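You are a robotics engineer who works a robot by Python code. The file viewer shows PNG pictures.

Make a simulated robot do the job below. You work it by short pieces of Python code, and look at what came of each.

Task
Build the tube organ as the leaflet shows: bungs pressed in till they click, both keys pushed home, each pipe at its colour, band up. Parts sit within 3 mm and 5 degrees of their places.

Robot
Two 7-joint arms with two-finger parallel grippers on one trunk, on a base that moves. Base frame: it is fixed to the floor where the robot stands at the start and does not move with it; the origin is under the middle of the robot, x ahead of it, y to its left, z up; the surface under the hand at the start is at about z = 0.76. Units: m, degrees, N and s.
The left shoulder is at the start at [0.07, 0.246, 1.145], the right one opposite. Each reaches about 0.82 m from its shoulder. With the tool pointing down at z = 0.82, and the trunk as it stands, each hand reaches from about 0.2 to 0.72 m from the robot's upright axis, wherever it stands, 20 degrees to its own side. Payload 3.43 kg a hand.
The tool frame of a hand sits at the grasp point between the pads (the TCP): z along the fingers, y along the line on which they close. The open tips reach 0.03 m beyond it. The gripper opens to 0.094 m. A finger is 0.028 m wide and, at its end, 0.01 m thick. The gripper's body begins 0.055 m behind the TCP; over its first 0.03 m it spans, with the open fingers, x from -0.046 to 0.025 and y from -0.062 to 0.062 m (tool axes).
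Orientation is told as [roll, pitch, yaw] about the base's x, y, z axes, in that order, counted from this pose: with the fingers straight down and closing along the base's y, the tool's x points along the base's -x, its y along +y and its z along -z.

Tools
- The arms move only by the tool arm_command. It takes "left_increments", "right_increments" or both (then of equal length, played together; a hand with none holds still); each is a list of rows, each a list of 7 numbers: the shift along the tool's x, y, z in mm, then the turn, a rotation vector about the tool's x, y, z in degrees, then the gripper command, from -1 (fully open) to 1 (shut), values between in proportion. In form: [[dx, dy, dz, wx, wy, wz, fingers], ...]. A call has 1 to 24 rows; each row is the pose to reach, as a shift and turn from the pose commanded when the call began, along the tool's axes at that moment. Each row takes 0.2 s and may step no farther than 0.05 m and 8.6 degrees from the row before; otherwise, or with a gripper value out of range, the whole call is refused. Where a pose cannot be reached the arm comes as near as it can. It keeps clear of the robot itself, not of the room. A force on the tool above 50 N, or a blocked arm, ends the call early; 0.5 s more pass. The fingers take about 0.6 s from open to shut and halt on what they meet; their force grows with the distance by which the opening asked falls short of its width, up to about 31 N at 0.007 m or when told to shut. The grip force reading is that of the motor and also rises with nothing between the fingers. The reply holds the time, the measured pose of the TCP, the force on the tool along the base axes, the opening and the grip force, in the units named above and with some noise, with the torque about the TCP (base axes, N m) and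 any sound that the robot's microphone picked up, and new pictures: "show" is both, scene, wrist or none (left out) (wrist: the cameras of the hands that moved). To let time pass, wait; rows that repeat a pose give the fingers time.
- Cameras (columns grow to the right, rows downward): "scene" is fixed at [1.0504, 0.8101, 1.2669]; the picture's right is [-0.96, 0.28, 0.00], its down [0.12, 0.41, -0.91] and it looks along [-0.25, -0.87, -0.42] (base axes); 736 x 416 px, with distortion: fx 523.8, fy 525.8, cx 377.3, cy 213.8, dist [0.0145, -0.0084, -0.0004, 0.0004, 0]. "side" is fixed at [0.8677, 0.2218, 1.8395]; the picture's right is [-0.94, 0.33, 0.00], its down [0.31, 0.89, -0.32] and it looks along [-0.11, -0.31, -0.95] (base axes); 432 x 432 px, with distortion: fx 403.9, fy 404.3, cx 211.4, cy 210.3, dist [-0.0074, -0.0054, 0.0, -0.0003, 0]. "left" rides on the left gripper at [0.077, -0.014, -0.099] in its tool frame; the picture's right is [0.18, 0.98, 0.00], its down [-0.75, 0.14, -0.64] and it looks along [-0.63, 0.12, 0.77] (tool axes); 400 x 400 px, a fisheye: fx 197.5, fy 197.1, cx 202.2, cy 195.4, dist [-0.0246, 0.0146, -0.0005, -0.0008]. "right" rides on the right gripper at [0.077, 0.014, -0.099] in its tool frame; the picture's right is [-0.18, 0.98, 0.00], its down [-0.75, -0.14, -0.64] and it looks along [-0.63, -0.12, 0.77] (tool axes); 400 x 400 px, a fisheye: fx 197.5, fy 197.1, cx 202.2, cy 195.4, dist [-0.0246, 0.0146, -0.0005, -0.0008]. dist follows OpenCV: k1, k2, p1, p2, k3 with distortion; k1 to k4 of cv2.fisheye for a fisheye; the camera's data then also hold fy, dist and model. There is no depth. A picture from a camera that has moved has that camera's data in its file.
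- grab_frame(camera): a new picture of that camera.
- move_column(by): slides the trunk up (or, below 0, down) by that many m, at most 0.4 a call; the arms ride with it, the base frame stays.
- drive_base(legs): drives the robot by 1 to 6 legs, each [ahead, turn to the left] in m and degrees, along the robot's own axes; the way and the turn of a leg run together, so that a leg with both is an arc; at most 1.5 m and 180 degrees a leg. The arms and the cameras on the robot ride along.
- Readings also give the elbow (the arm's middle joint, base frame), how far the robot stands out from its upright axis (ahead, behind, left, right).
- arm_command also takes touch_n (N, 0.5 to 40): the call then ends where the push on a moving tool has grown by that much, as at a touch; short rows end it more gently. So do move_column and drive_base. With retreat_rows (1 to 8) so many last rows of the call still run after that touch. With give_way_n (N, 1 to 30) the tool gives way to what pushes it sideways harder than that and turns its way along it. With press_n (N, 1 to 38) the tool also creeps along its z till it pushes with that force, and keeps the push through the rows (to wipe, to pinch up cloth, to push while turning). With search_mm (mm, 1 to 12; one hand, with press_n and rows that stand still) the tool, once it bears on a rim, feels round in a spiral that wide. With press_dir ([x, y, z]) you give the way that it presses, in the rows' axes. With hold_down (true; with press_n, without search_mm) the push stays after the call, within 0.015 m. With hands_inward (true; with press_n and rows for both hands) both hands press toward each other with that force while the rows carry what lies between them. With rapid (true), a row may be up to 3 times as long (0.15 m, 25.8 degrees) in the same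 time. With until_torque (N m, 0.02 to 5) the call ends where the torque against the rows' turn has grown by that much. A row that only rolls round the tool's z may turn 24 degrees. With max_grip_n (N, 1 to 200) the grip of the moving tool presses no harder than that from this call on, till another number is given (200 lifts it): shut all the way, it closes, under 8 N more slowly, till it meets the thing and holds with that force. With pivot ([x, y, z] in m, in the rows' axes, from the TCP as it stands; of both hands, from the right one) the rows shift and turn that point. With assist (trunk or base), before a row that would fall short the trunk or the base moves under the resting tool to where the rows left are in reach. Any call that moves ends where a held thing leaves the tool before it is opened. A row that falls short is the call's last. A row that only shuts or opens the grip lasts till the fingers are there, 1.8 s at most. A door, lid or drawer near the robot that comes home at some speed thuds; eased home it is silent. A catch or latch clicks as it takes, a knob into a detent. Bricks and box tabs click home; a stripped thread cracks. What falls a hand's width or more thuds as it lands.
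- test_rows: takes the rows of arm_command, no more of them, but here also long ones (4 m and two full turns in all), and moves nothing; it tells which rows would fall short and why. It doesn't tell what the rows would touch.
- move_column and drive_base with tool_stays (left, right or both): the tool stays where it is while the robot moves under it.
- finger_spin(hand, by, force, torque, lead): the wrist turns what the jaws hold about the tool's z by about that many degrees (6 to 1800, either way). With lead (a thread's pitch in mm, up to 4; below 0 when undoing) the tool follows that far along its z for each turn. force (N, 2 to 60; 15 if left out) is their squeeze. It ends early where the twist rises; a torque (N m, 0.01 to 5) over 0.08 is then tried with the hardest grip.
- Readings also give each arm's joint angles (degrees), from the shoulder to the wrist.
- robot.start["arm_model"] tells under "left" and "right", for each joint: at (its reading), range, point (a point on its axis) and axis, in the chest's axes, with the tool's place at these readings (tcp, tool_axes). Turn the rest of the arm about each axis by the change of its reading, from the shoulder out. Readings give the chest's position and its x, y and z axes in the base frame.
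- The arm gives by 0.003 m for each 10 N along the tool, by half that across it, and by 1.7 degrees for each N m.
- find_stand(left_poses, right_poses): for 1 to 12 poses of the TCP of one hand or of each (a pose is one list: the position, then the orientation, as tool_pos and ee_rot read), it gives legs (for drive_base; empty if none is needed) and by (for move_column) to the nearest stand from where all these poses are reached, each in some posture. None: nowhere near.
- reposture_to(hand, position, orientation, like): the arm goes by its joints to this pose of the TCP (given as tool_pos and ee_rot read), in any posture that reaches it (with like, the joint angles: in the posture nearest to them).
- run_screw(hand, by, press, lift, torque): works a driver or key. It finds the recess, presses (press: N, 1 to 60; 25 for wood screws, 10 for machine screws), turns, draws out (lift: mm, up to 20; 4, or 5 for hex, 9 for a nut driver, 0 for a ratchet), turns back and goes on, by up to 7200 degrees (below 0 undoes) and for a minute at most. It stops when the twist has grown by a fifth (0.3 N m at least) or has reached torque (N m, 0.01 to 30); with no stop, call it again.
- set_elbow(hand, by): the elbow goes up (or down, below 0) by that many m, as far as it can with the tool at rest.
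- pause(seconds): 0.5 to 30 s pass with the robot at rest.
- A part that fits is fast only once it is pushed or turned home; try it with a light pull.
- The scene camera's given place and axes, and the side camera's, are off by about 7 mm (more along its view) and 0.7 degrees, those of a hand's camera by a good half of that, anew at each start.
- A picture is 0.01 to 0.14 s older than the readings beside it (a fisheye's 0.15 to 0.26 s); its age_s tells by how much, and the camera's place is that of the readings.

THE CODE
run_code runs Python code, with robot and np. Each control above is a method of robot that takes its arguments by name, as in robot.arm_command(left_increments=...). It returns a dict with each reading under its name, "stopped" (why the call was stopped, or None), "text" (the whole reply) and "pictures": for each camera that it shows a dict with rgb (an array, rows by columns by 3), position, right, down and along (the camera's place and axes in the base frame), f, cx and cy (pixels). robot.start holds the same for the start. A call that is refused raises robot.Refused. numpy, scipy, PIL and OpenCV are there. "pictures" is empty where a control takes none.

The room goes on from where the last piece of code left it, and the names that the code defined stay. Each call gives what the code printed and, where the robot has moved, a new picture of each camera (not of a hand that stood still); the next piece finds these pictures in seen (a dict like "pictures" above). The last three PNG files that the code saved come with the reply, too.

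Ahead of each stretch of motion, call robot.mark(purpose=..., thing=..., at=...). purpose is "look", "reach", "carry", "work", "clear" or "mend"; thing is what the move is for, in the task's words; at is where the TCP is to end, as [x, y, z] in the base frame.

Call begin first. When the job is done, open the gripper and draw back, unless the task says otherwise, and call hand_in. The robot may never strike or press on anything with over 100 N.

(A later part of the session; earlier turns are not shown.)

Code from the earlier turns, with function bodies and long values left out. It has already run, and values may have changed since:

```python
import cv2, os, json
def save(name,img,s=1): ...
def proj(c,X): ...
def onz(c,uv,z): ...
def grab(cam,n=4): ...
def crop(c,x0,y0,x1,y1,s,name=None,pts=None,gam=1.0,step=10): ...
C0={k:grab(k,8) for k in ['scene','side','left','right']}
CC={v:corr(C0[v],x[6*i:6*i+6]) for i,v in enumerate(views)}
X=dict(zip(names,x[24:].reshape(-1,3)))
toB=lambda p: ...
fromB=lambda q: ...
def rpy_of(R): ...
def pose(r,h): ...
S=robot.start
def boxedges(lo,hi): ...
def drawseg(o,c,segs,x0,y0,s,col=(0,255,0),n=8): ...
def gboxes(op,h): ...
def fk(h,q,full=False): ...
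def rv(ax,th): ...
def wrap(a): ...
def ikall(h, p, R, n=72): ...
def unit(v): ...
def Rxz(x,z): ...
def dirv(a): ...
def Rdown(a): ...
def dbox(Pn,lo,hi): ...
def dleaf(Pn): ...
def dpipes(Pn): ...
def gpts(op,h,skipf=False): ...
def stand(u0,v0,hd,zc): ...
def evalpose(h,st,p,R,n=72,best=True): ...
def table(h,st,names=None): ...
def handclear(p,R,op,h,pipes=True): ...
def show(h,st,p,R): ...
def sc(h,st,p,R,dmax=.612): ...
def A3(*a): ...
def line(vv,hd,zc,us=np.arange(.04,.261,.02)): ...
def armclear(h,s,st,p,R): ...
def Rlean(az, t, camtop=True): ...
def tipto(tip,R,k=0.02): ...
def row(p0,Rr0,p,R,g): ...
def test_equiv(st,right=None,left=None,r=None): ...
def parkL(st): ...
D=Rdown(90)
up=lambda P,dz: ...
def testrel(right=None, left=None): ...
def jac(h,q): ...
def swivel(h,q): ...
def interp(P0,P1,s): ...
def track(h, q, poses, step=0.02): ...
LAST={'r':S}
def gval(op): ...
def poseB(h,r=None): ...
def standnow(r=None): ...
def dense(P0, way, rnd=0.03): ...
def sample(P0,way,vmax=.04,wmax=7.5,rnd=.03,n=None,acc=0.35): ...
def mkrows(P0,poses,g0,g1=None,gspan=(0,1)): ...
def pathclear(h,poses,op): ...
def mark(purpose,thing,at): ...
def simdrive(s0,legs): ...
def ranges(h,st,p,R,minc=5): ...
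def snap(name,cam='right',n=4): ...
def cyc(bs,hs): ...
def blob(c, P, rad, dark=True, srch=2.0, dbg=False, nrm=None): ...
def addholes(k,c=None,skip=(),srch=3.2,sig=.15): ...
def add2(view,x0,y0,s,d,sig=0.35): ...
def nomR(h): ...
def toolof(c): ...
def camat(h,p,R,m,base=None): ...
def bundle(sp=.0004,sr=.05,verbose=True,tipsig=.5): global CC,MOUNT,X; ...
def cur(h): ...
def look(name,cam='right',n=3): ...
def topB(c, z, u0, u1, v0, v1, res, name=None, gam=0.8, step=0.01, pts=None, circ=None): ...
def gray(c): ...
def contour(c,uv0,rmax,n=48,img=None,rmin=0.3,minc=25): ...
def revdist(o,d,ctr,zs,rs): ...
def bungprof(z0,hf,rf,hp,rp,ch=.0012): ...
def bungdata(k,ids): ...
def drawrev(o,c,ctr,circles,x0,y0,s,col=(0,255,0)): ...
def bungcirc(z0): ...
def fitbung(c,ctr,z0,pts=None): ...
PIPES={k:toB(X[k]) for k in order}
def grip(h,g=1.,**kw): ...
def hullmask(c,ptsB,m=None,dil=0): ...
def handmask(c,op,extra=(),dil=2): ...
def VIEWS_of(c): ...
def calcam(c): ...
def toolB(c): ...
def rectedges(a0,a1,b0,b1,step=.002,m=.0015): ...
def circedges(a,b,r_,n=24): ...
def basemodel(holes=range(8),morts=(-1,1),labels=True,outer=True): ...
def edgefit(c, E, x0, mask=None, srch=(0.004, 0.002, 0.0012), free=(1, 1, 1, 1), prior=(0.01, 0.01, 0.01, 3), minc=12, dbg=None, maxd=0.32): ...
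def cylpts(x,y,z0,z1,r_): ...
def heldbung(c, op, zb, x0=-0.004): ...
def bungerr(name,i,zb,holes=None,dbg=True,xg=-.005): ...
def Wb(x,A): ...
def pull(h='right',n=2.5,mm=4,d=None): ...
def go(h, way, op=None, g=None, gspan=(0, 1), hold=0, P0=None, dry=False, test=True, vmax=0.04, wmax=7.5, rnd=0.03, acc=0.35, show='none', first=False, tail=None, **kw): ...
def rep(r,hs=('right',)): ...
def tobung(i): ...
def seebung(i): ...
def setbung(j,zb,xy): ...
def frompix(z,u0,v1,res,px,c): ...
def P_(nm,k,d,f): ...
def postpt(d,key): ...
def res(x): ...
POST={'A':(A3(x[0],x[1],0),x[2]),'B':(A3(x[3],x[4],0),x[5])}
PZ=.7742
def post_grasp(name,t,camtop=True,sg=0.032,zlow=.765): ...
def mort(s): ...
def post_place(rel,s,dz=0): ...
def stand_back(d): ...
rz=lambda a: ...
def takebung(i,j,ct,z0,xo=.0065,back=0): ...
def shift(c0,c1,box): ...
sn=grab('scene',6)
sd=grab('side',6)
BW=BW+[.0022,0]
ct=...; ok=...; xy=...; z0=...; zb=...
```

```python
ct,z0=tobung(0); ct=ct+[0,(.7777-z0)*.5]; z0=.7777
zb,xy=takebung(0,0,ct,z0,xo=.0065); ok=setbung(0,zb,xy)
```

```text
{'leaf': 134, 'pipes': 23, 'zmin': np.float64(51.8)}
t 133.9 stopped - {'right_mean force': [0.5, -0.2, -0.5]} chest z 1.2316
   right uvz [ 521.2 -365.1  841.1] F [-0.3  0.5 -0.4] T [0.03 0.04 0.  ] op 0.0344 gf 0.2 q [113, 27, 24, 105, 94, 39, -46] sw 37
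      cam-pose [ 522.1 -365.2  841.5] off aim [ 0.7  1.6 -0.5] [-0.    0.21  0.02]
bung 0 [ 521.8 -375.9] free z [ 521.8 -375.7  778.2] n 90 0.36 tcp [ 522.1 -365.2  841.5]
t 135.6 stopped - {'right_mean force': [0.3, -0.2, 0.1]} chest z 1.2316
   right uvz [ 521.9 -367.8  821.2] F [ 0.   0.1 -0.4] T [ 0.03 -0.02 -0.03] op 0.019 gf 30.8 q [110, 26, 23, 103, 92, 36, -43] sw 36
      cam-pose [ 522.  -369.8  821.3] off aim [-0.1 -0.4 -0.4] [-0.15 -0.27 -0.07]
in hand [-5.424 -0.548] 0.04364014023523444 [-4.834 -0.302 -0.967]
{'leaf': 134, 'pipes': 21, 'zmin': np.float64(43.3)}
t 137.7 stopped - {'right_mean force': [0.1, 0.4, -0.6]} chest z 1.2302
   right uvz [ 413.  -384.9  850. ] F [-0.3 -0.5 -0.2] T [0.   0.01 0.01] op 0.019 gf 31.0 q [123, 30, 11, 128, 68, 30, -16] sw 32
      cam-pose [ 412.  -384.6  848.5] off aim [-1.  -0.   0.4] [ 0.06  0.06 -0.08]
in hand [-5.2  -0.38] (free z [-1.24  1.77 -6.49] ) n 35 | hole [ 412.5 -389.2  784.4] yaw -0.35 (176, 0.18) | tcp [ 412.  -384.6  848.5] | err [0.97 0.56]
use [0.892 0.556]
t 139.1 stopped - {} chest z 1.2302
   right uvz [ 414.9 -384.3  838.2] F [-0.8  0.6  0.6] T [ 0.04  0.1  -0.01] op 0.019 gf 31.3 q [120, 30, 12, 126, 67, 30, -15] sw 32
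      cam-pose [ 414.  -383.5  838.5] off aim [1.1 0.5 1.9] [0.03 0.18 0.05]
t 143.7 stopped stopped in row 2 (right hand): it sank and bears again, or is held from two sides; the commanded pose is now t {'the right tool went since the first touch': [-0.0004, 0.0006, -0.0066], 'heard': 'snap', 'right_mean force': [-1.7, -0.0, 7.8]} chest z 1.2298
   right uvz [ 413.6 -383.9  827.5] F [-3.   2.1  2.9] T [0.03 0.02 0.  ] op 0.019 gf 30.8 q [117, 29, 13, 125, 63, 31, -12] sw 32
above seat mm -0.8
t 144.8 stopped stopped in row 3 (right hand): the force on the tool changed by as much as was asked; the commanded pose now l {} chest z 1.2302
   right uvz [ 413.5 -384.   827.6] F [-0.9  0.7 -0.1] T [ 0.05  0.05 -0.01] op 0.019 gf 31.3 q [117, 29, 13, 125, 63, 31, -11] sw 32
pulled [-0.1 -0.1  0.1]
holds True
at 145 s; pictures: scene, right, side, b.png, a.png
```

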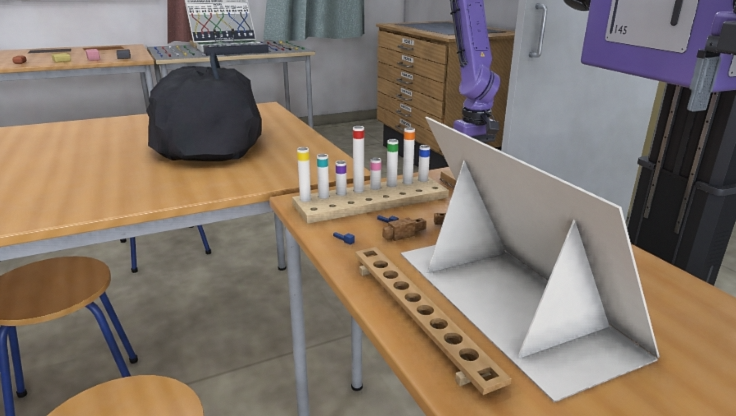

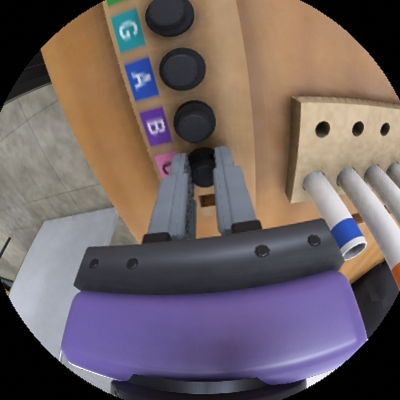

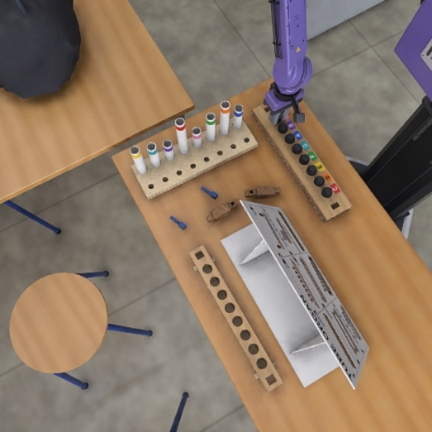

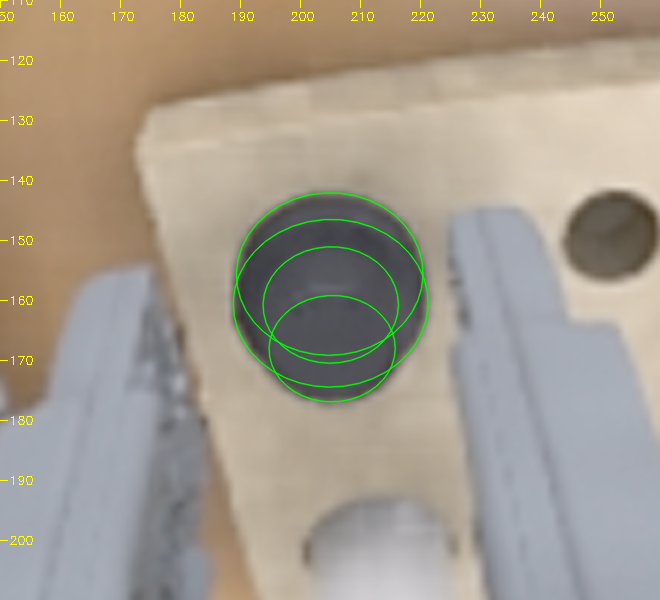

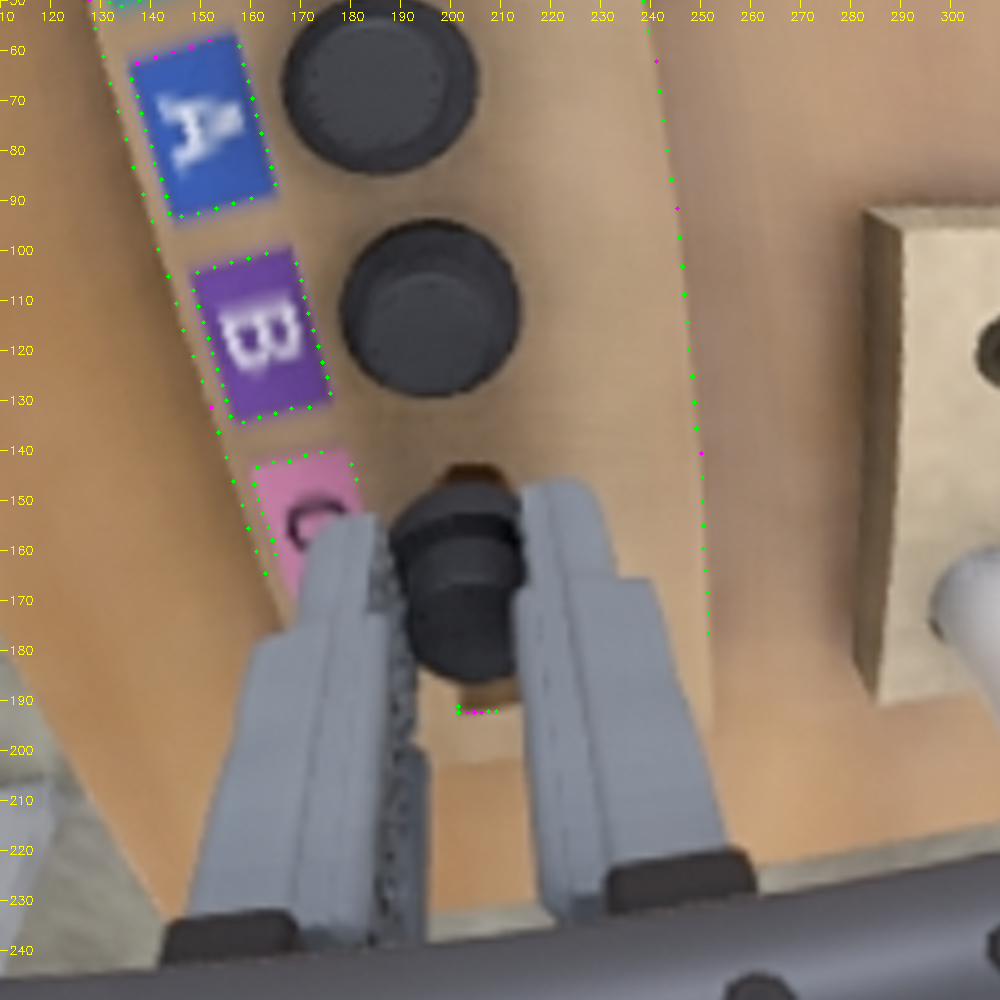

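```python
print('cabinet',toB(onz(CC['side'],(294,44),0)),toB(onz(CC['side'],(365,10),0)))
ims=[topB(CC[k],.775,.66,.85,-.33,-.20,.00028,gam=.7) for k in ('R3','b8pre','b6pre','b4pre')]
save('a.png',np.vstack([np.hstack(ims[:2]),np.hstack(ims[2:])]))
st=standnow(); p0,R0_=cur('right')
t=20; pA,RA,relA=post_grasp('A',t); pB,RBp,relB=post_grasp('B',t)
back=lambda P,d:(P[0]-P[1][:,2]*d,P[1])
def seq(sB):
    TB=post_place(relB,sB); TA=post_place(relA,-sB)
    mid=((TB[0]+pB)/2+[0,-.03 if sB>0 else .03,.12],Rlean(0,45,True)@rz(-90))
    return [(p0+[0,0,.04],D),(A3(.56,-.29,.89),Rdown(135)),back((pB,RBp),.05),(pB,RBp),up((pB,RBp),.08),mid,up(TB,.06),TB,back(TB,.045),up(back(TB,.045),.09),back((pA,RA),.07),(pA,RA),up((pA,RA),.08),up(TA,.06),TA,back(TA,.045)]
for sB in (1,-1): print(sB,test_equiv(st,seq(sB),r=LAST['r']))
def tochest(P,st=None):
    c,Rc=st or standnow(); return Rc.T@(P[0]-c),Rc.T@P[1]
for sB in (1,-1): print(track('right',LAST['r']['right_joint angles'],[tochest(P) for P in seq(sB)]).round(2))
```

```text
cabinet [-0.296 -1.088  0.   ] [-0.788 -1.091  0.   ]
1 right hand would fall short: row 11, 12, 13, 14 (row 11: the arm would meet the robot's body; short by 0.275 m and 98.0 degrees; another posture of the arm reaches the last pose; with assist the robot looks for a place from which the rows are in reach)
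-1 right hand would fall short: row 10, 11, 12, 13, 14 (row 10: joint 4 at its end (1 is at the shoulder); short by 0.009 m and 0.0 degrees; another posture of the arm reaches the last pose; with assist the robot looks for a place from which the rows are in reach)
[[ 126.66   29.84   10.62  129.72   73.1    30.64  -20.02    0.29   -0.39    0.13   31.49    0.  ]
 [ 114.6    18.53   32.58  100.02  101.49   47.88  -93.55    0.33   -0.32    0.09   39.65    0.  ]
 [ 103.23    2.41   31.79   80.     85.89   33.76 -116.34    0.36   -0.24    0.04   34.57    0.  ]
 [  93.28    0.19   32.05   67.64   87.97   33.   -122.      0.36   -0.23   -0.01   36.54    0.  ]
 [ 105.71    4.02   34.57   78.88   90.47   37.7  -124.59    0.36   -0.25    0.06   36.53    0.  ]
 [ 105.08   14.5    47.55  122.43   10.27   82.37   13.21    0.35   -0.3     0.06   58.53    0.  ]
 [  76.85  -19.53   41.8   110.73  -47.15  154.29   80.06    0.32   -0.13   -0.08   78.41    0.  ]
 [  65.32  -17.45   37.09   99.74  -49.54  145.84   84.8     0.31   -0.14   -0.13   85.05    0.  ]
 [  64.58  -20.55   36.22  102.26  -56.42  157.23   77.23    0.3    -0.13   -0.14   87.51   13.54]
 [  85.97  -20.55   46.08  118.77  -41.91  157.23   80.36    0.33   -0.12   -0.04   73.26   38.5 ]
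 [  62.89   20.07  101.09   66.86   49.23  109.07   29.46    0.32   -0.32   -0.12  106.4     0.  ]
 [  55.93   17.67  100.83   63.54   47.65  101.55   31.58    0.31   -0.31   -0.15  108.96    0.  ]
 [  62.4    22.95  101.56   75.22   48.65  110.28   34.24    0.32   -0.33   -0.12  107.09    0.  ]
 [  25.51   87.54   78.04  135.21  -87.76   77.58  105.15    0.08   -0.53   -0.04   49.2     0.  ]
 [  23.71   77.45   76.82  122.79  -90.74   80.44  108.16    0.1    -0.52   -0.09   46.39    0.  ]
 [  19.92   81.29   74.03  127.26  -98.15   86.06  106.69    0.09   -0.53   -0.07   20.38    0.  ]]
[[ 126.66   29.84   10.62  129.72   73.1    30.64  -20.02    0.29   -0.39    0.13   31.49    0.  ]
 [ 114.6    18.53   32.58  100.02  101.49   47.88  -93.55    0.33   -0.32    0.09   39.65    0.  ]
 [ 103.23    2.41   31.79   80.     85.89   33.76 -116.34    0.36   -0.24    0.04   34.57    0.  ]
 [  93.28    0.19   32.05   67.64   87.97   33.   -122.      0.36   -0.23   -0.01   36.54    0.  ]
 [ 105.71    4.02   34.57   78.88   90.47   37.7  -124.59    0.36   -0.25    0.06   36.53    0.  ]
 [ 105.36   42.49   41.2   132.07   -1.79   74.93    3.98    0.29   -0.43    0.04   65.02    0.  ]
 [  73.02   85.22   29.67  135.21  -87.76   81.23  105.29    0.1    -0.53   -0.04   45.46    0.  ]
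 [  64.79   68.26   31.27  122.79  -89.14   95.44  108.17    0.17   -0.51   -0.07   30.52    0.  ]
 [  62.37   73.45   28.29  127.26  -97.34   98.74  105.09    0.14   -0.52   -0.07    8.      0.  ]
 [  75.68  104.14   23.48  141.99  -96.45   68.47  107.66    0.01   -0.53   -0.01   36.44   16.81]
 [ 169.7   136.63  -17.88  127.33    4.45  133.28   11.36    0.06   -0.44   -0.22  133.04  269.46]
 [ 169.7   136.63  -22.96  123.23    7.45  123.79   16.73    0.06   -0.44   -0.22  132.35  255.59]
 [ 169.7   136.63  -18.83  128.15    4.35  133.3    12.55    0.06   -0.44   -0.22  133.46  256.98]
 [ 169.7   136.63  -76.16  132.97  -96.76   89.71   60.07    0.04   -0.42   -0.23 -178.65  135.72]
 [ 169.7   136.63  -76.07  125.96  -97.18   86.62   68.1     0.04   -0.42   -0.23 -178.58  145.89]
 [ 169.7   136.63  -79.68  127.11 -100.82   90.59   66.28    0.03   -0.42   -0.23 -172.93  134.94]]
at 145 s; pictures: scene, side, a.png
```

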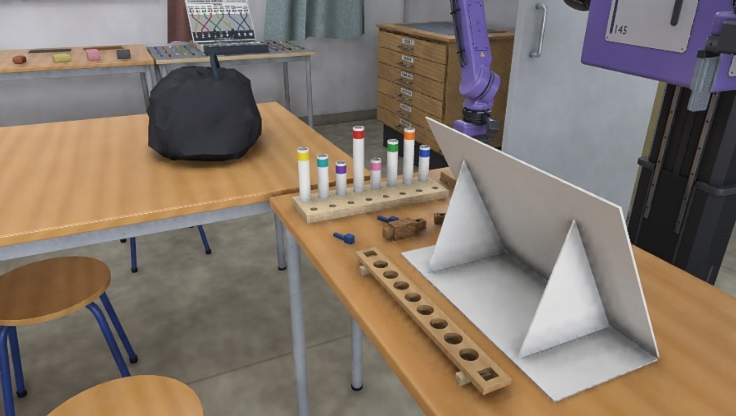

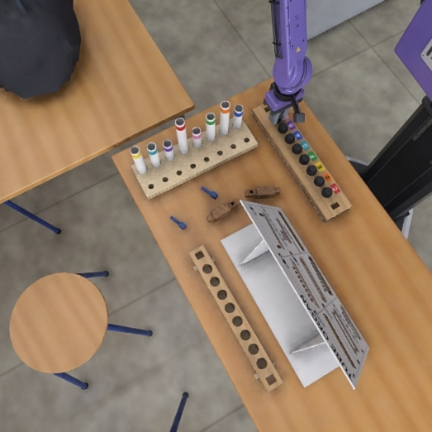

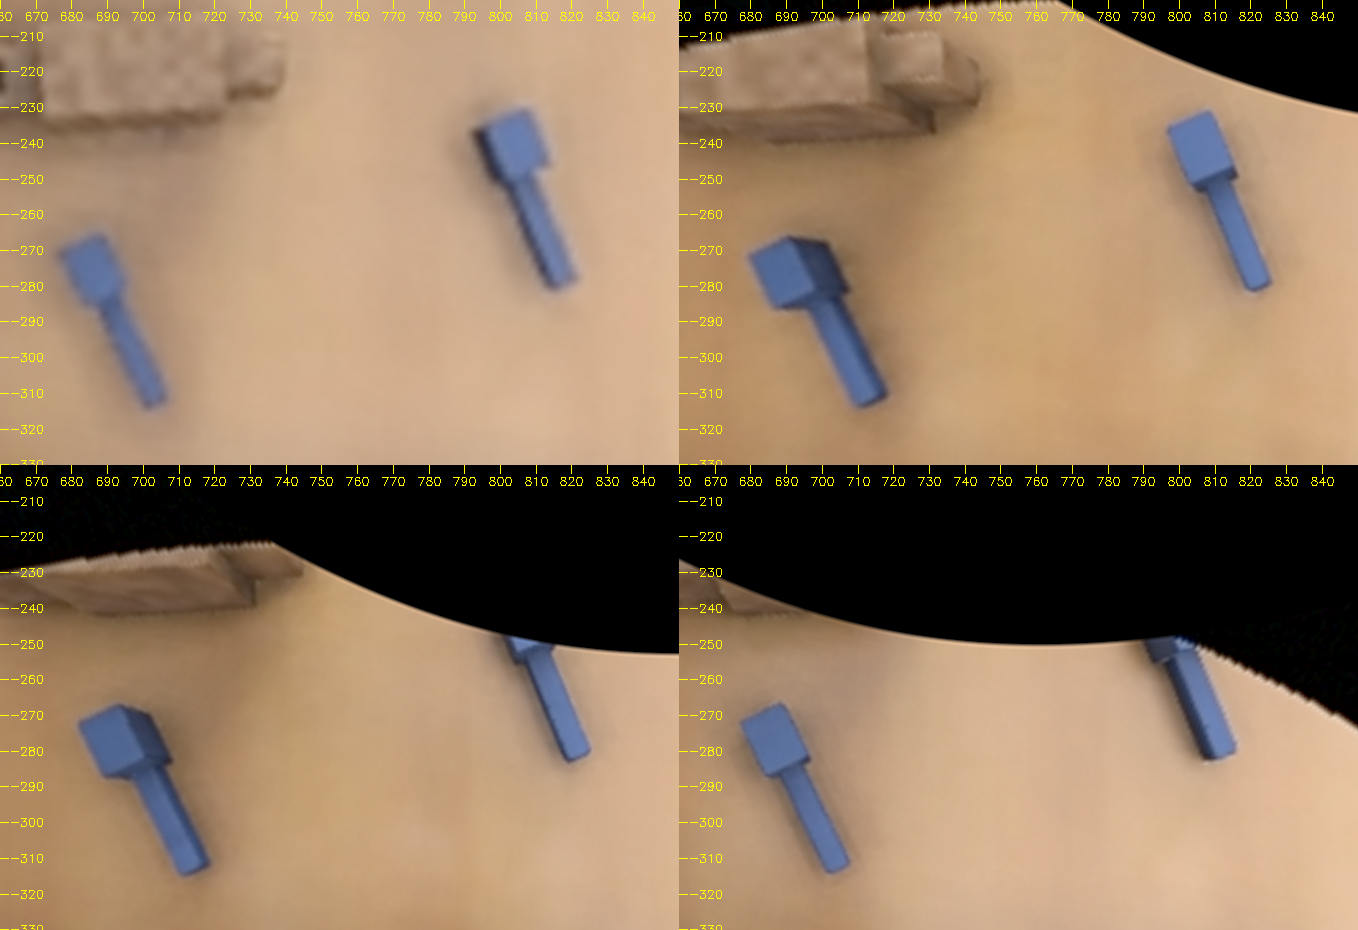

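```python
def seq(sB,tB,tA):
    pA,RA,relA=post_grasp('A',tA); pB,RBp,relB=post_grasp('B',tB)
    TB=post_place(relB,sB); TA=post_place(relA,-sB)
    mid=((TB[0]+pB)/2+[0,-.03 if sB>0 else .03,.11],Rlean(0,45,True)@rz(-90))
    midA=((TB[0]+pA)/2+[0.01,-.04 if sB>0 else .04,.11],Rlean(-10,25,True))
    midA2=((TA[0]+pA)/2+[0.01,.04 if sB>0 else -.04,.10],Rlean(-10,25,True))
    return [(p0+[0,0,.04],D),(A3(.56,-.29,.89),Rdown(135)),back((pB,RBp),.05),(pB,RBp),up((pB,RBp),.08),mid,up(TB,.055),TB,up(TB,.07),midA,back((pA,RA),.07),(pA,RA),up((pA,RA),.07),midA2,up(TA,.05),TA,up(TA,.07),(A3(.5,TA[0][1]*.5-.15,.93),Rlean(0,20)),(A3(.6,-.3,.92),Rdown(60))]
for a in ((1,20,20),(1,30,20),(1,35,20),(-1,20,30),(-1,15,30)): print(a,test_equiv(st,seq(*a),r=LAST['r']))
print(track('right',LAST['r']['right_joint angles'],[tochest(P) for P in seq(1,30,20)]).round(2))
print(track('right',LAST['r']['right_joint angles'],[tochest(P) for P in seq(-1,20,30)]).round(2))
```

```text
(1, 20, 20) right hand would fall short: row 18 (row 18: joint 4 at its end (1 is at the shoulder); short by 0.094 m and 38.0 degrees; another posture of the arm reaches the last pose; with assist the robot looks for a place from which the rows are in reach)
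(1, 30, 20) right hand would fall short: row 18 (row 18: joint 4 at its end (1 is at the shoulder); short by 0.09 m and 37.0 degrees; another posture of the arm reaches the last pose; with assist the robot looks for a place from which the rows are in reach)
(1, 35, 20) right hand would fall short: row 10, 18 (row 10: the arm would meet the robot's body; short by 0.132 m and 31.0 degrees; another posture of the arm reaches the last pose; with assist the robot looks for a place from which the rows are in reach)
(-1, 20, 30) right hand would fall short: row 10 (row 10: joint 4 at its end (1 is at the shoulder); short by 0.127 m and 36.0 degrees; another posture of the arm reaches the last pose; with assist the robot looks for a place from which the rows are in reach)
(-1, 15, 30) every row is in reach
[[126.66  29.84  10.62 129.72  73.1   30.64 -20.02   0.29  -0.39   0.13  31.49   0.  ]
 [114.6   18.53  32.58 100.02 101.49  47.88 -93.55   0.33  -0.32   0.09  39.65   0.  ]
 [107.41  -3.1   24.05  89.26  52.79  28.07 -72.85   0.35  -0.22   0.06  24.88   0.  ]
 [ 98.02  -5.88  21.67  76.09  58.29  24.37 -77.72   0.36  -0.21   0.01  24.05   0.  ]
 [112.2   -4.3   23.35  87.33  68.84  24.47 -84.97   0.35  -0.21   0.08  21.6    0.  ]
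 [102.25  15.59  48.41 122.09   7.68  84.17  11.52   0.35  -0.3    0.04  61.24   0.  ]
 [ 73.59  -9.67  49.7  114.96 -40.38 142.47  80.13   0.33  -0.18  -0.1   88.79   0.  ]
 [ 64.91  -8.91  45.67 105.86 -42.6  135.13  84.74   0.32  -0.18  -0.14  93.45   0.  ]
 [ 75.82  -9.7   51.17 117.18 -39.76 144.3   78.76   0.34  -0.17  -0.09  87.73   0.  ]
 [ 67.56  31.69  85.38 122.65   4.58 110.4   63.22   0.31  -0.37  -0.1  102.25   0.  ]
 [ 62.66  20.03 101.47  66.86  48.77 109.34  29.3    0.32  -0.32  -0.12 106.77   0.  ]
 [ 55.7   17.63 101.23  63.54  47.19 101.8   31.43   0.31  -0.31  -0.16 109.36   0.  ]
 [ 61.29  22.39 101.81  74.06  48.01 109.5   33.87   0.32  -0.33  -0.13 107.67   0.  ]
 [ 60.8   51.91  89.8  130.45   5.22 100.05  57.95   0.25  -0.46  -0.1  101.13   0.  ]
 [ 35.04  85.58  67.77 133.21 -88.33  78.93 105.56   0.09  -0.53  -0.05  47.92   0.  ]
 [ 33.07  76.76  66.8  122.79 -90.5   82.7  108.13   0.11  -0.52  -0.08  44.02   0.  ]
 [ 36.01  89.26  68.08 137.19 -87.16  77.11 104.81   0.08  -0.54  -0.03  49.53   0.  ]
 [ 62.07  69.47  95.36 131.13  26.42  84.37  38.89   0.19  -0.51  -0.06  93.35   0.  ]
 [ 77.89  38.47  86.34  92.57  51.26  94.98 -37.32   0.31  -0.4   -0.05  90.17   0.  ]]
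[[ 126.66   29.84   10.62  129.72   73.1    30.64  -20.02    0.29   -0.39    0.13   31.49    0.  ]
 [ 114.6    18.53   32.58  100.02  101.49   47.88  -93.55    0.33   -0.32    0.09   39.65    0.  ]
 [ 103.23    2.41   31.79   80.     85.89   33.76 -116.34    0.36   -0.24    0.04   34.57    0.  ]
 [  93.28    0.19   32.05   67.64   87.97   33.   -122.      0.36   -0.23   -0.01   36.54    0.  ]
 [ 105.71    4.02   34.57   78.88   90.47   37.7  -124.59    0.36   -0.25    0.06   36.53    0.  ]
 [ 103.18   42.23   41.47  130.92   -3.48   75.08    4.36    0.3    -0.43    0.03   65.5     0.  ]
 [  70.78   83.87   31.41  134.21  -88.01   82.39  105.5     0.11   -0.53   -0.04   44.32    0.  ]
 [  63.53   69.     32.8   122.79  -89.24   94.56  108.16    0.16   -0.51   -0.08   31.46    0.  ]
 [  74.35   88.62   29.53  137.19  -87.18   78.05  104.86    0.08   -0.54   -0.03   48.58    0.  ]
 [  93.6    46.66   59.67  131.02   21.99   84.46   78.06    0.29   -0.44   -0.     78.66    0.  ]
 [  76.59   11.43   73.14   46.81   86.34  102.59   18.29    0.35   -0.28   -0.08   77.77    0.  ]
 [  69.88   10.99   73.5    48.26   85.79   94.53   23.07    0.34   -0.27   -0.11   80.41    0.  ]
 [  77.72   17.61   74.56   61.9    85.75   98.35   28.59    0.35   -0.31   -0.07   80.3     0.  ]
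 [  94.84   23.65   60.13  121.49   28.16   86.38   89.59    0.35   -0.34    0.01   73.94    0.  ]
 [  85.53  -21.29   43.87  114.2   -16.88  131.1   102.52    0.33   -0.12   -0.04   70.14    0.  ]
 [  77.27  -22.37   37.61  105.86  -19.27  127.19  105.54    0.32   -0.12   -0.08   72.21    0.  ]
 [  88.71  -20.62   46.59  117.18  -15.67  132.37  101.26    0.33   -0.12   -0.03   69.39    0.  ]
 [  88.41   30.99   69.84  121.35   31.11   87.36   68.99    0.33   -0.37   -0.02   82.77    0.  ]
 [  95.17   34.76   63.96   92.57   71.14   78.94  -30.33    0.32   -0.39    0.01   71.49    0.  ]]
at 145 s; pictures: scene, side
```

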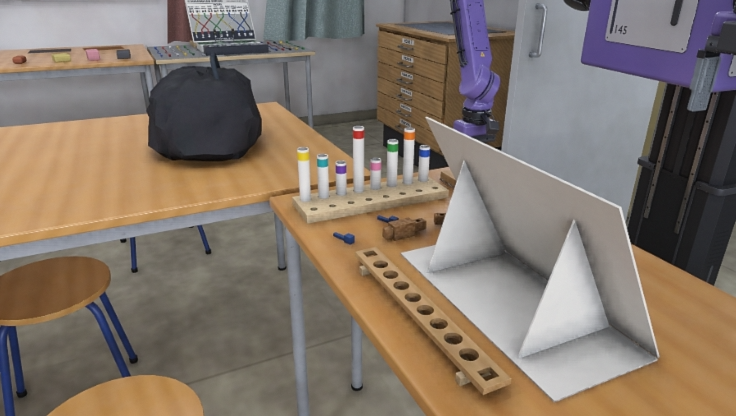

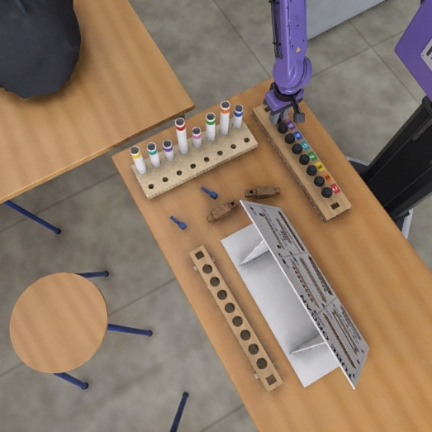

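```python
def armpts(h,q,st):
    # surface points of wrist housing, flange and forearm in table axes
    c,Rc=st; p,R,pts,axs=fk(h,q,True); W=pts[5]; an=np.linspace(0,2*np.pi,20)
    def ring(o,ax,r_):
        a=unit(np.cross(ax,[.3,.5,.8])); b=np.cross(ax,a); return o+r_*(np.cos(an)[:,None]*a+np.sin(an)[:,None]*b)
    a6=axs[5]*np.sign(axs[5]@R[:,2]); f=unit(W-pts[4]); L=[]
    for s in (-.036,0,.036): L.append(ring(W+a6*s,a6,.039))
    for s in (.04,.06,.08): L.append(ring(W+R[:,2]*s,R[:,2],.037))
    for s in (.06,.12,.18,.23): L.append(ring(W-f*s,f,.038))
    L.append(ring(pts[3]+axs[3]*.04,axs[3],.048)); L.append(ring(pts[3]-axs[3]*.04,axs[3],.048))
    return np.array(L)@Rc.T+c
def drawpts(c,A,x0,y0,x1,y1,s):
    o=crop(c,x0,y0,x1,y1,s,step=20)
    for rg in A: cv2.polylines(o,[np.round((proj(c,fromB(rg))-[x0,y0])*s*16).astype(np.int32)],False,(0,255,0),1,cv2.LINE_AA,4)
    return o
a=drawpts(CC['side'],armpts('left',S['left_joint angles'],standnow(S)),282,110,432,240,5)
r=LAST['r']; A=armpts('right',r['right_joint angles'],standnow())
b=drawpts(dict(CC['side'],rgb=grab('side',3)['rgb']),A,230,0,360,130,5)
c_=drawpts(dict(CC['scene'],rgb=grab('scene',3)['rgb']),A,420,10,550,140,5)
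save('a.png',np.hstack([a,b])); save('b.png',c_)
```

```text
at 145 s; pictures: a.png, b.png
```

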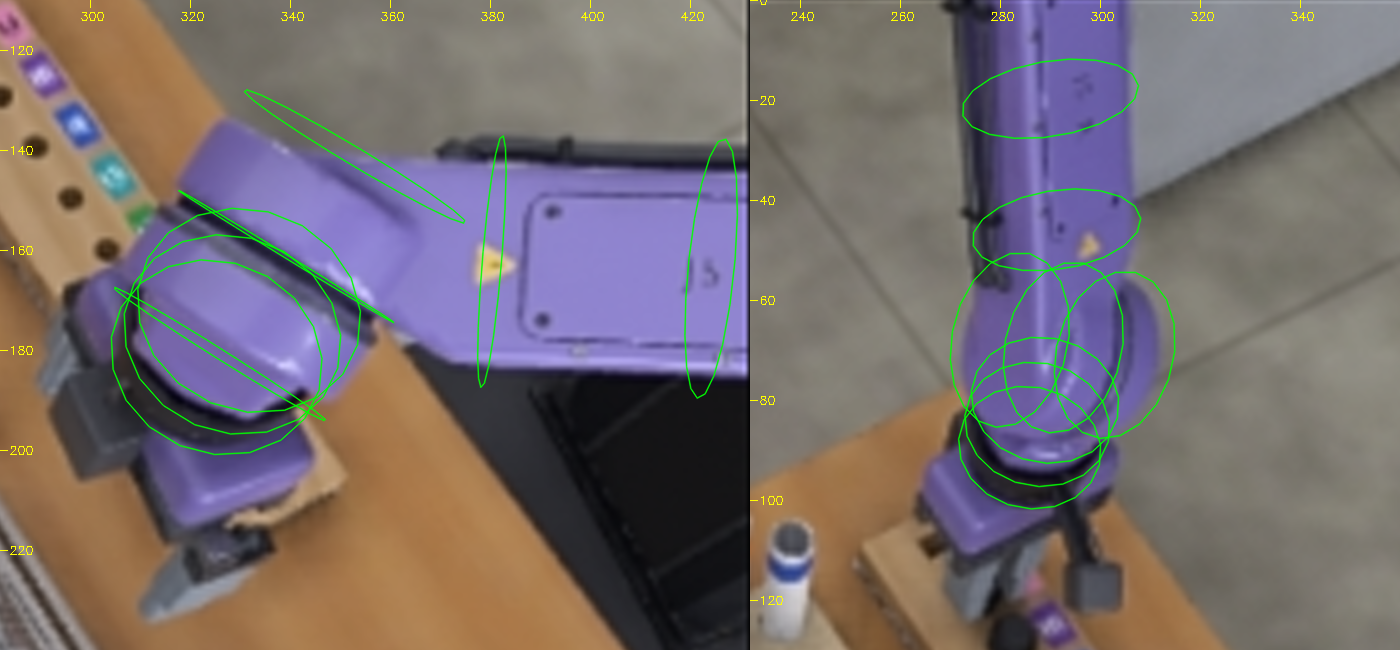

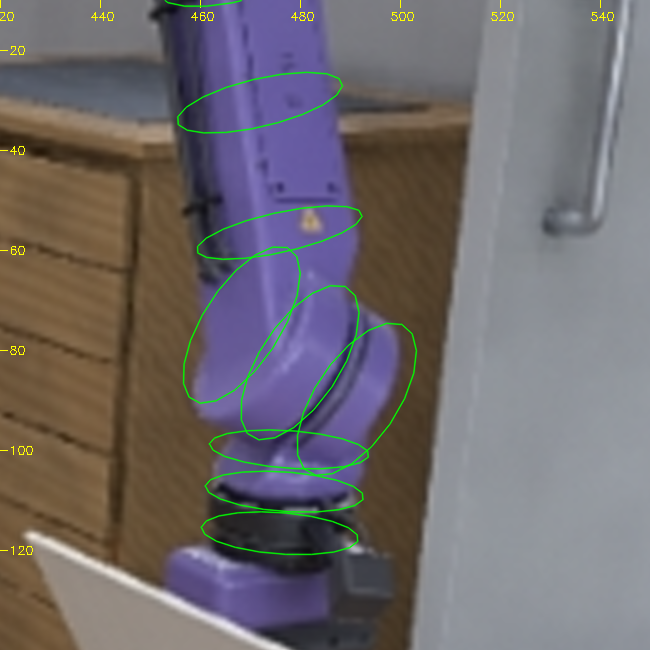

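```python
lf0,lf1,lt0,lt1=[toB(X[k]) for k in ('lf0','lf1','lt0','lt1')]; print(lf0,lf1,lt0,lt1)
Lo=lf0-[0,.001,0]; Lv=unit(lt1-lt0); Lw=lt0-lf0; Lw=Lw-Lv*(Lw@Lv); Ll=np.linalg.norm(Lw)+.001; Lw=unit(Lw); Ln=np.cross(Lv,Lw)
OBST={'organ':((.371,-.455,.76),(.458,-.058,.783)),'bungs':((.399,-.404,.78),(.430,-.108,.805)),'tray':((.494,-.47,.76),(.856,-.347,.778))}
def fullclear(h,poses,op,held=None,skip=()):
    st=standnow(); Q=track(h,LAST['r'][h+'_joint angles'],[tochest(P,st) for P in poses])
    A=np.array([armpts(h,q[:7],st).reshape(-1,3) for q in Q]); G=gpts(op,h); Gs=np.array([G@R.T+p for p,R in poses]); out={}
    for nm,Pn in (('arm',A),('hand',Gs))+((('held',np.array([held@R.T+p for p,R in poses])),) if held is not None else ()):
        d={'leaf':dleaf(Pn),'table':dbox(Pn,(.295,-.535,.7),(.89,1,.76))}
        if PIPES: d['pipes']=dpipes(Pn)
        d.update({k:dbox(Pn,*b) for k,b in OBST.items() if k not in skip})
        out[nm]={k:(round(v.min()*1000),int(np.argmin(v.min(1)))) for k,v in d.items() if v.min()<.04}
    print(out,'end q',Q[-1,:7].round(),'sw',Q[:,10].round()[::3],'err',Q[:,11].max().round(1))
    return out
pB,RBp,relB=post_grasp('B',15,sg=.034)
preB=back((pB,RBp),.04)
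p0,_=cur('right')
way=[(p0+[0,0,.04],D),(A3(.55,-.30,.875),Rdown(140)),(preB[0]+[-.01,-.03,.025],preB[1]),preB]; rn=[.02,.08,.02]
ps=go('right',way,op=.038,first=.034,rnd=rn,dry=True); fullclear('right',ps+[(pB,RBp)],.038)
```

```text
[ 0.542 -0.152  0.762] [0.548 0.269 0.764] [ 0.695 -0.154  1.021] [0.7   0.266 1.024]
18 rows every row is in reach {'leaf': 14, 'pipes': 60, 'zmin': np.float64(45.6)}
{'arm': {'leaf': (24, 17)}, 'hand': {'leaf': (14, 16), 'table': (7, 17), 'organ': (27, 0), 'bungs': (6, 0)}} end q [  91.    1.   36.   63.   95.   40. -136.] sw [32. 32. 36. 38. 38. 39.] err 0.0
at 145 s; pictures: scene, side
```

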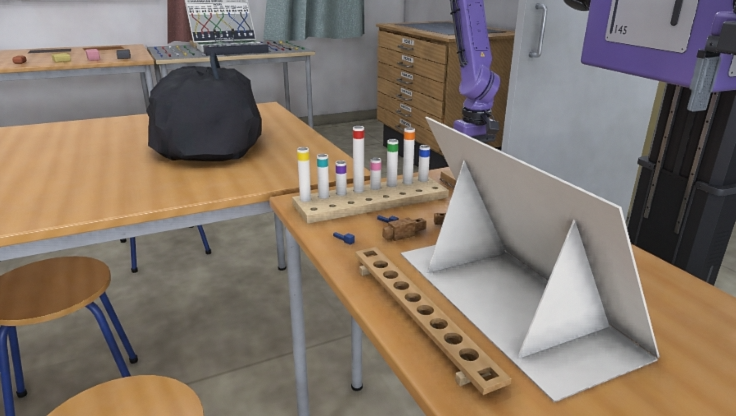

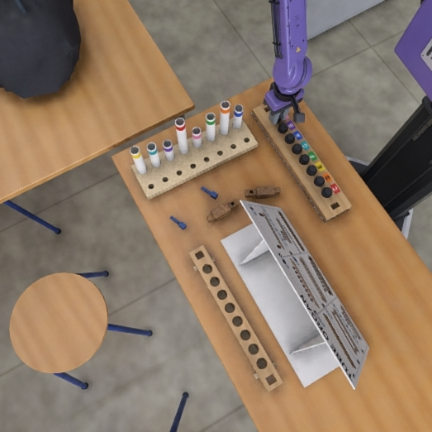

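```python
mark('reach','post',pB)
go('right',way,op=.038,first=.034,rnd=rn,hold=2)
c=look('pBpre')
def postsegs(o,Rp):
    L,w,t=.05,.0125,.0143; S_=[]
    for lo,hi in (((-t,-w,0),(t,w,L)),((-.0095,-.009,L),(.0095,.009,L+.031)),((.0094,-.0042,L+.0108),(.0095,.0042,L+.0192))): S_+=boxedges(lo,hi)
    a=[(sx*.011,sy*.007,0) for sx,sy in ((1,1),(1,-1),(-1,-1),(-1,1))]; b=[(sx*.0096,sy*.0057,-.016) for sx,sy in ((1,1),(1,-1),(-1,-1),(-1,1))]
    for i in range(4): S_+=[(a[i],a[i-1]),(b[i],b[i-1]),(a[i],b[i])]
    return [(fromB(o+Rp@np.array(p)),fromB(o+Rp@np.array(q))) for p,q in S_]
def lying(name): o,a=POST[name]; pv=dirv(a); Z=A3(0,0,1); return A3(o[0],o[1],PZ),np.stack([Z,np.cross(pv,Z),pv],1)
o=crop(c,140,80,280,220,6,gam=.7); o2=o.copy(); drawseg(o,c,postsegs(*lying('B')),140,80,6); save('a.png',np.hstack([o,o2]))
```

```text
t 149.2 stopped - {'right_mean force': [0.6, 0.3, -0.6]} chest z 1.2275
   right uvz [ 670.3 -221.7  837.1] F [ 0.1 -0.5  0.1] T [-0.    0.03  0.03] op 0.038 gf 0.2 q [98, 4, 37, 72, 93, 42, -133] sw 41
      cam-pose [ 670.  -223.1  837. ] off aim [-0.8 -1.  -1.2] [-0.28  0.26  0.28]
at 149 s; pictures: scene, right, side, a.png
```

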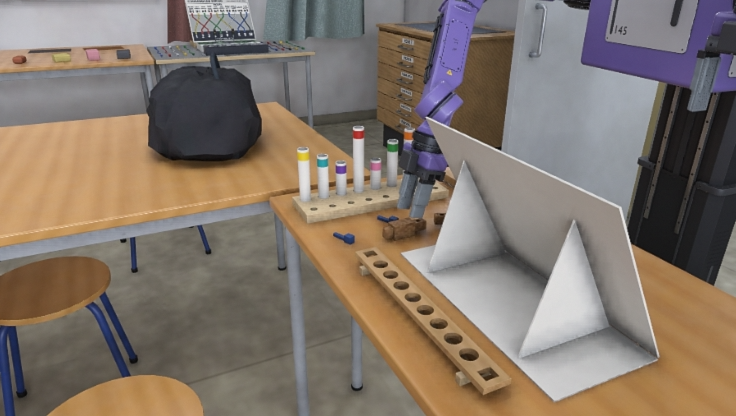

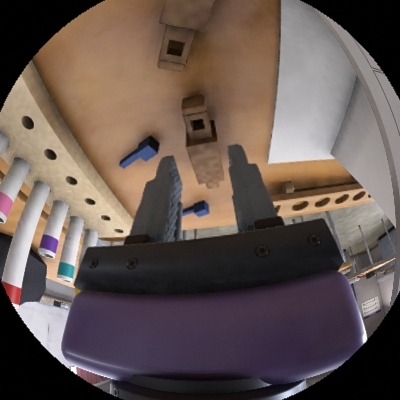

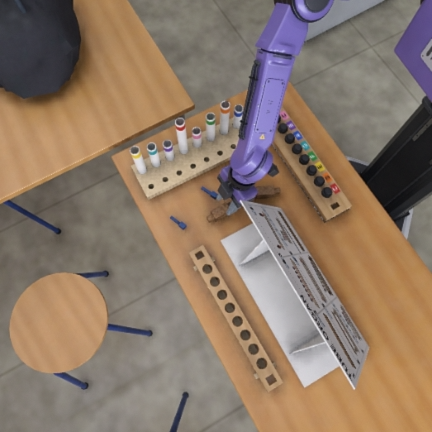

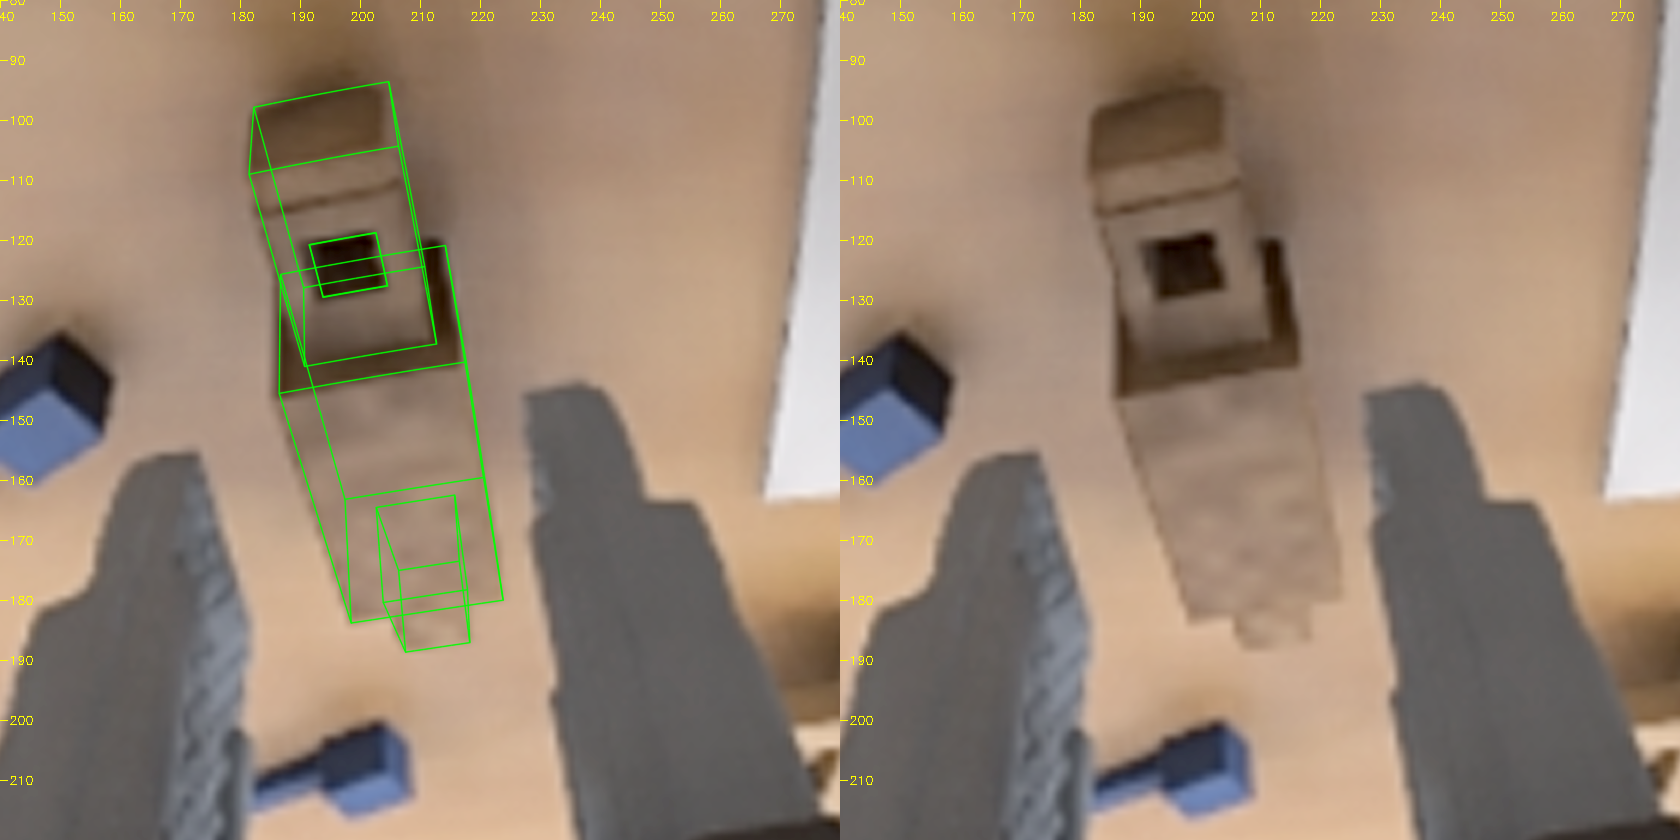

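```python
go('right',[(pB+[0,-.0003,0],RBp)],vmax=.015,acc=.5,hold=1,tail=[1.,1.,1.])
c=look('pBc')
o=crop(c,140,80,280,240,6,gam=.7); o2=o.copy(); drawseg(o,c,postsegs(*lying('B')),140,80,6); save('a.png',np.hstack([o,o2]))
```

```text
t 151.4 stopped - {'right_mean force': [-0.1, 0.4, 0.9]} chest z 1.2275
   right uvz [ 681.2 -222.2  800.2] F [0.5 0.4 1.2] T [ 0.02  0.02 -0.02] op 0.0248 gf 31.3 q [90, 2, 38, 63, 94, 41, -136] sw 43
      cam-pose [ 681.4 -222.6  799.6] off aim [ 0.3 -0.7  0. ] [ 0.19  0.13 -0.31]
at 151 s; pictures: scene, right, side, a.png
```

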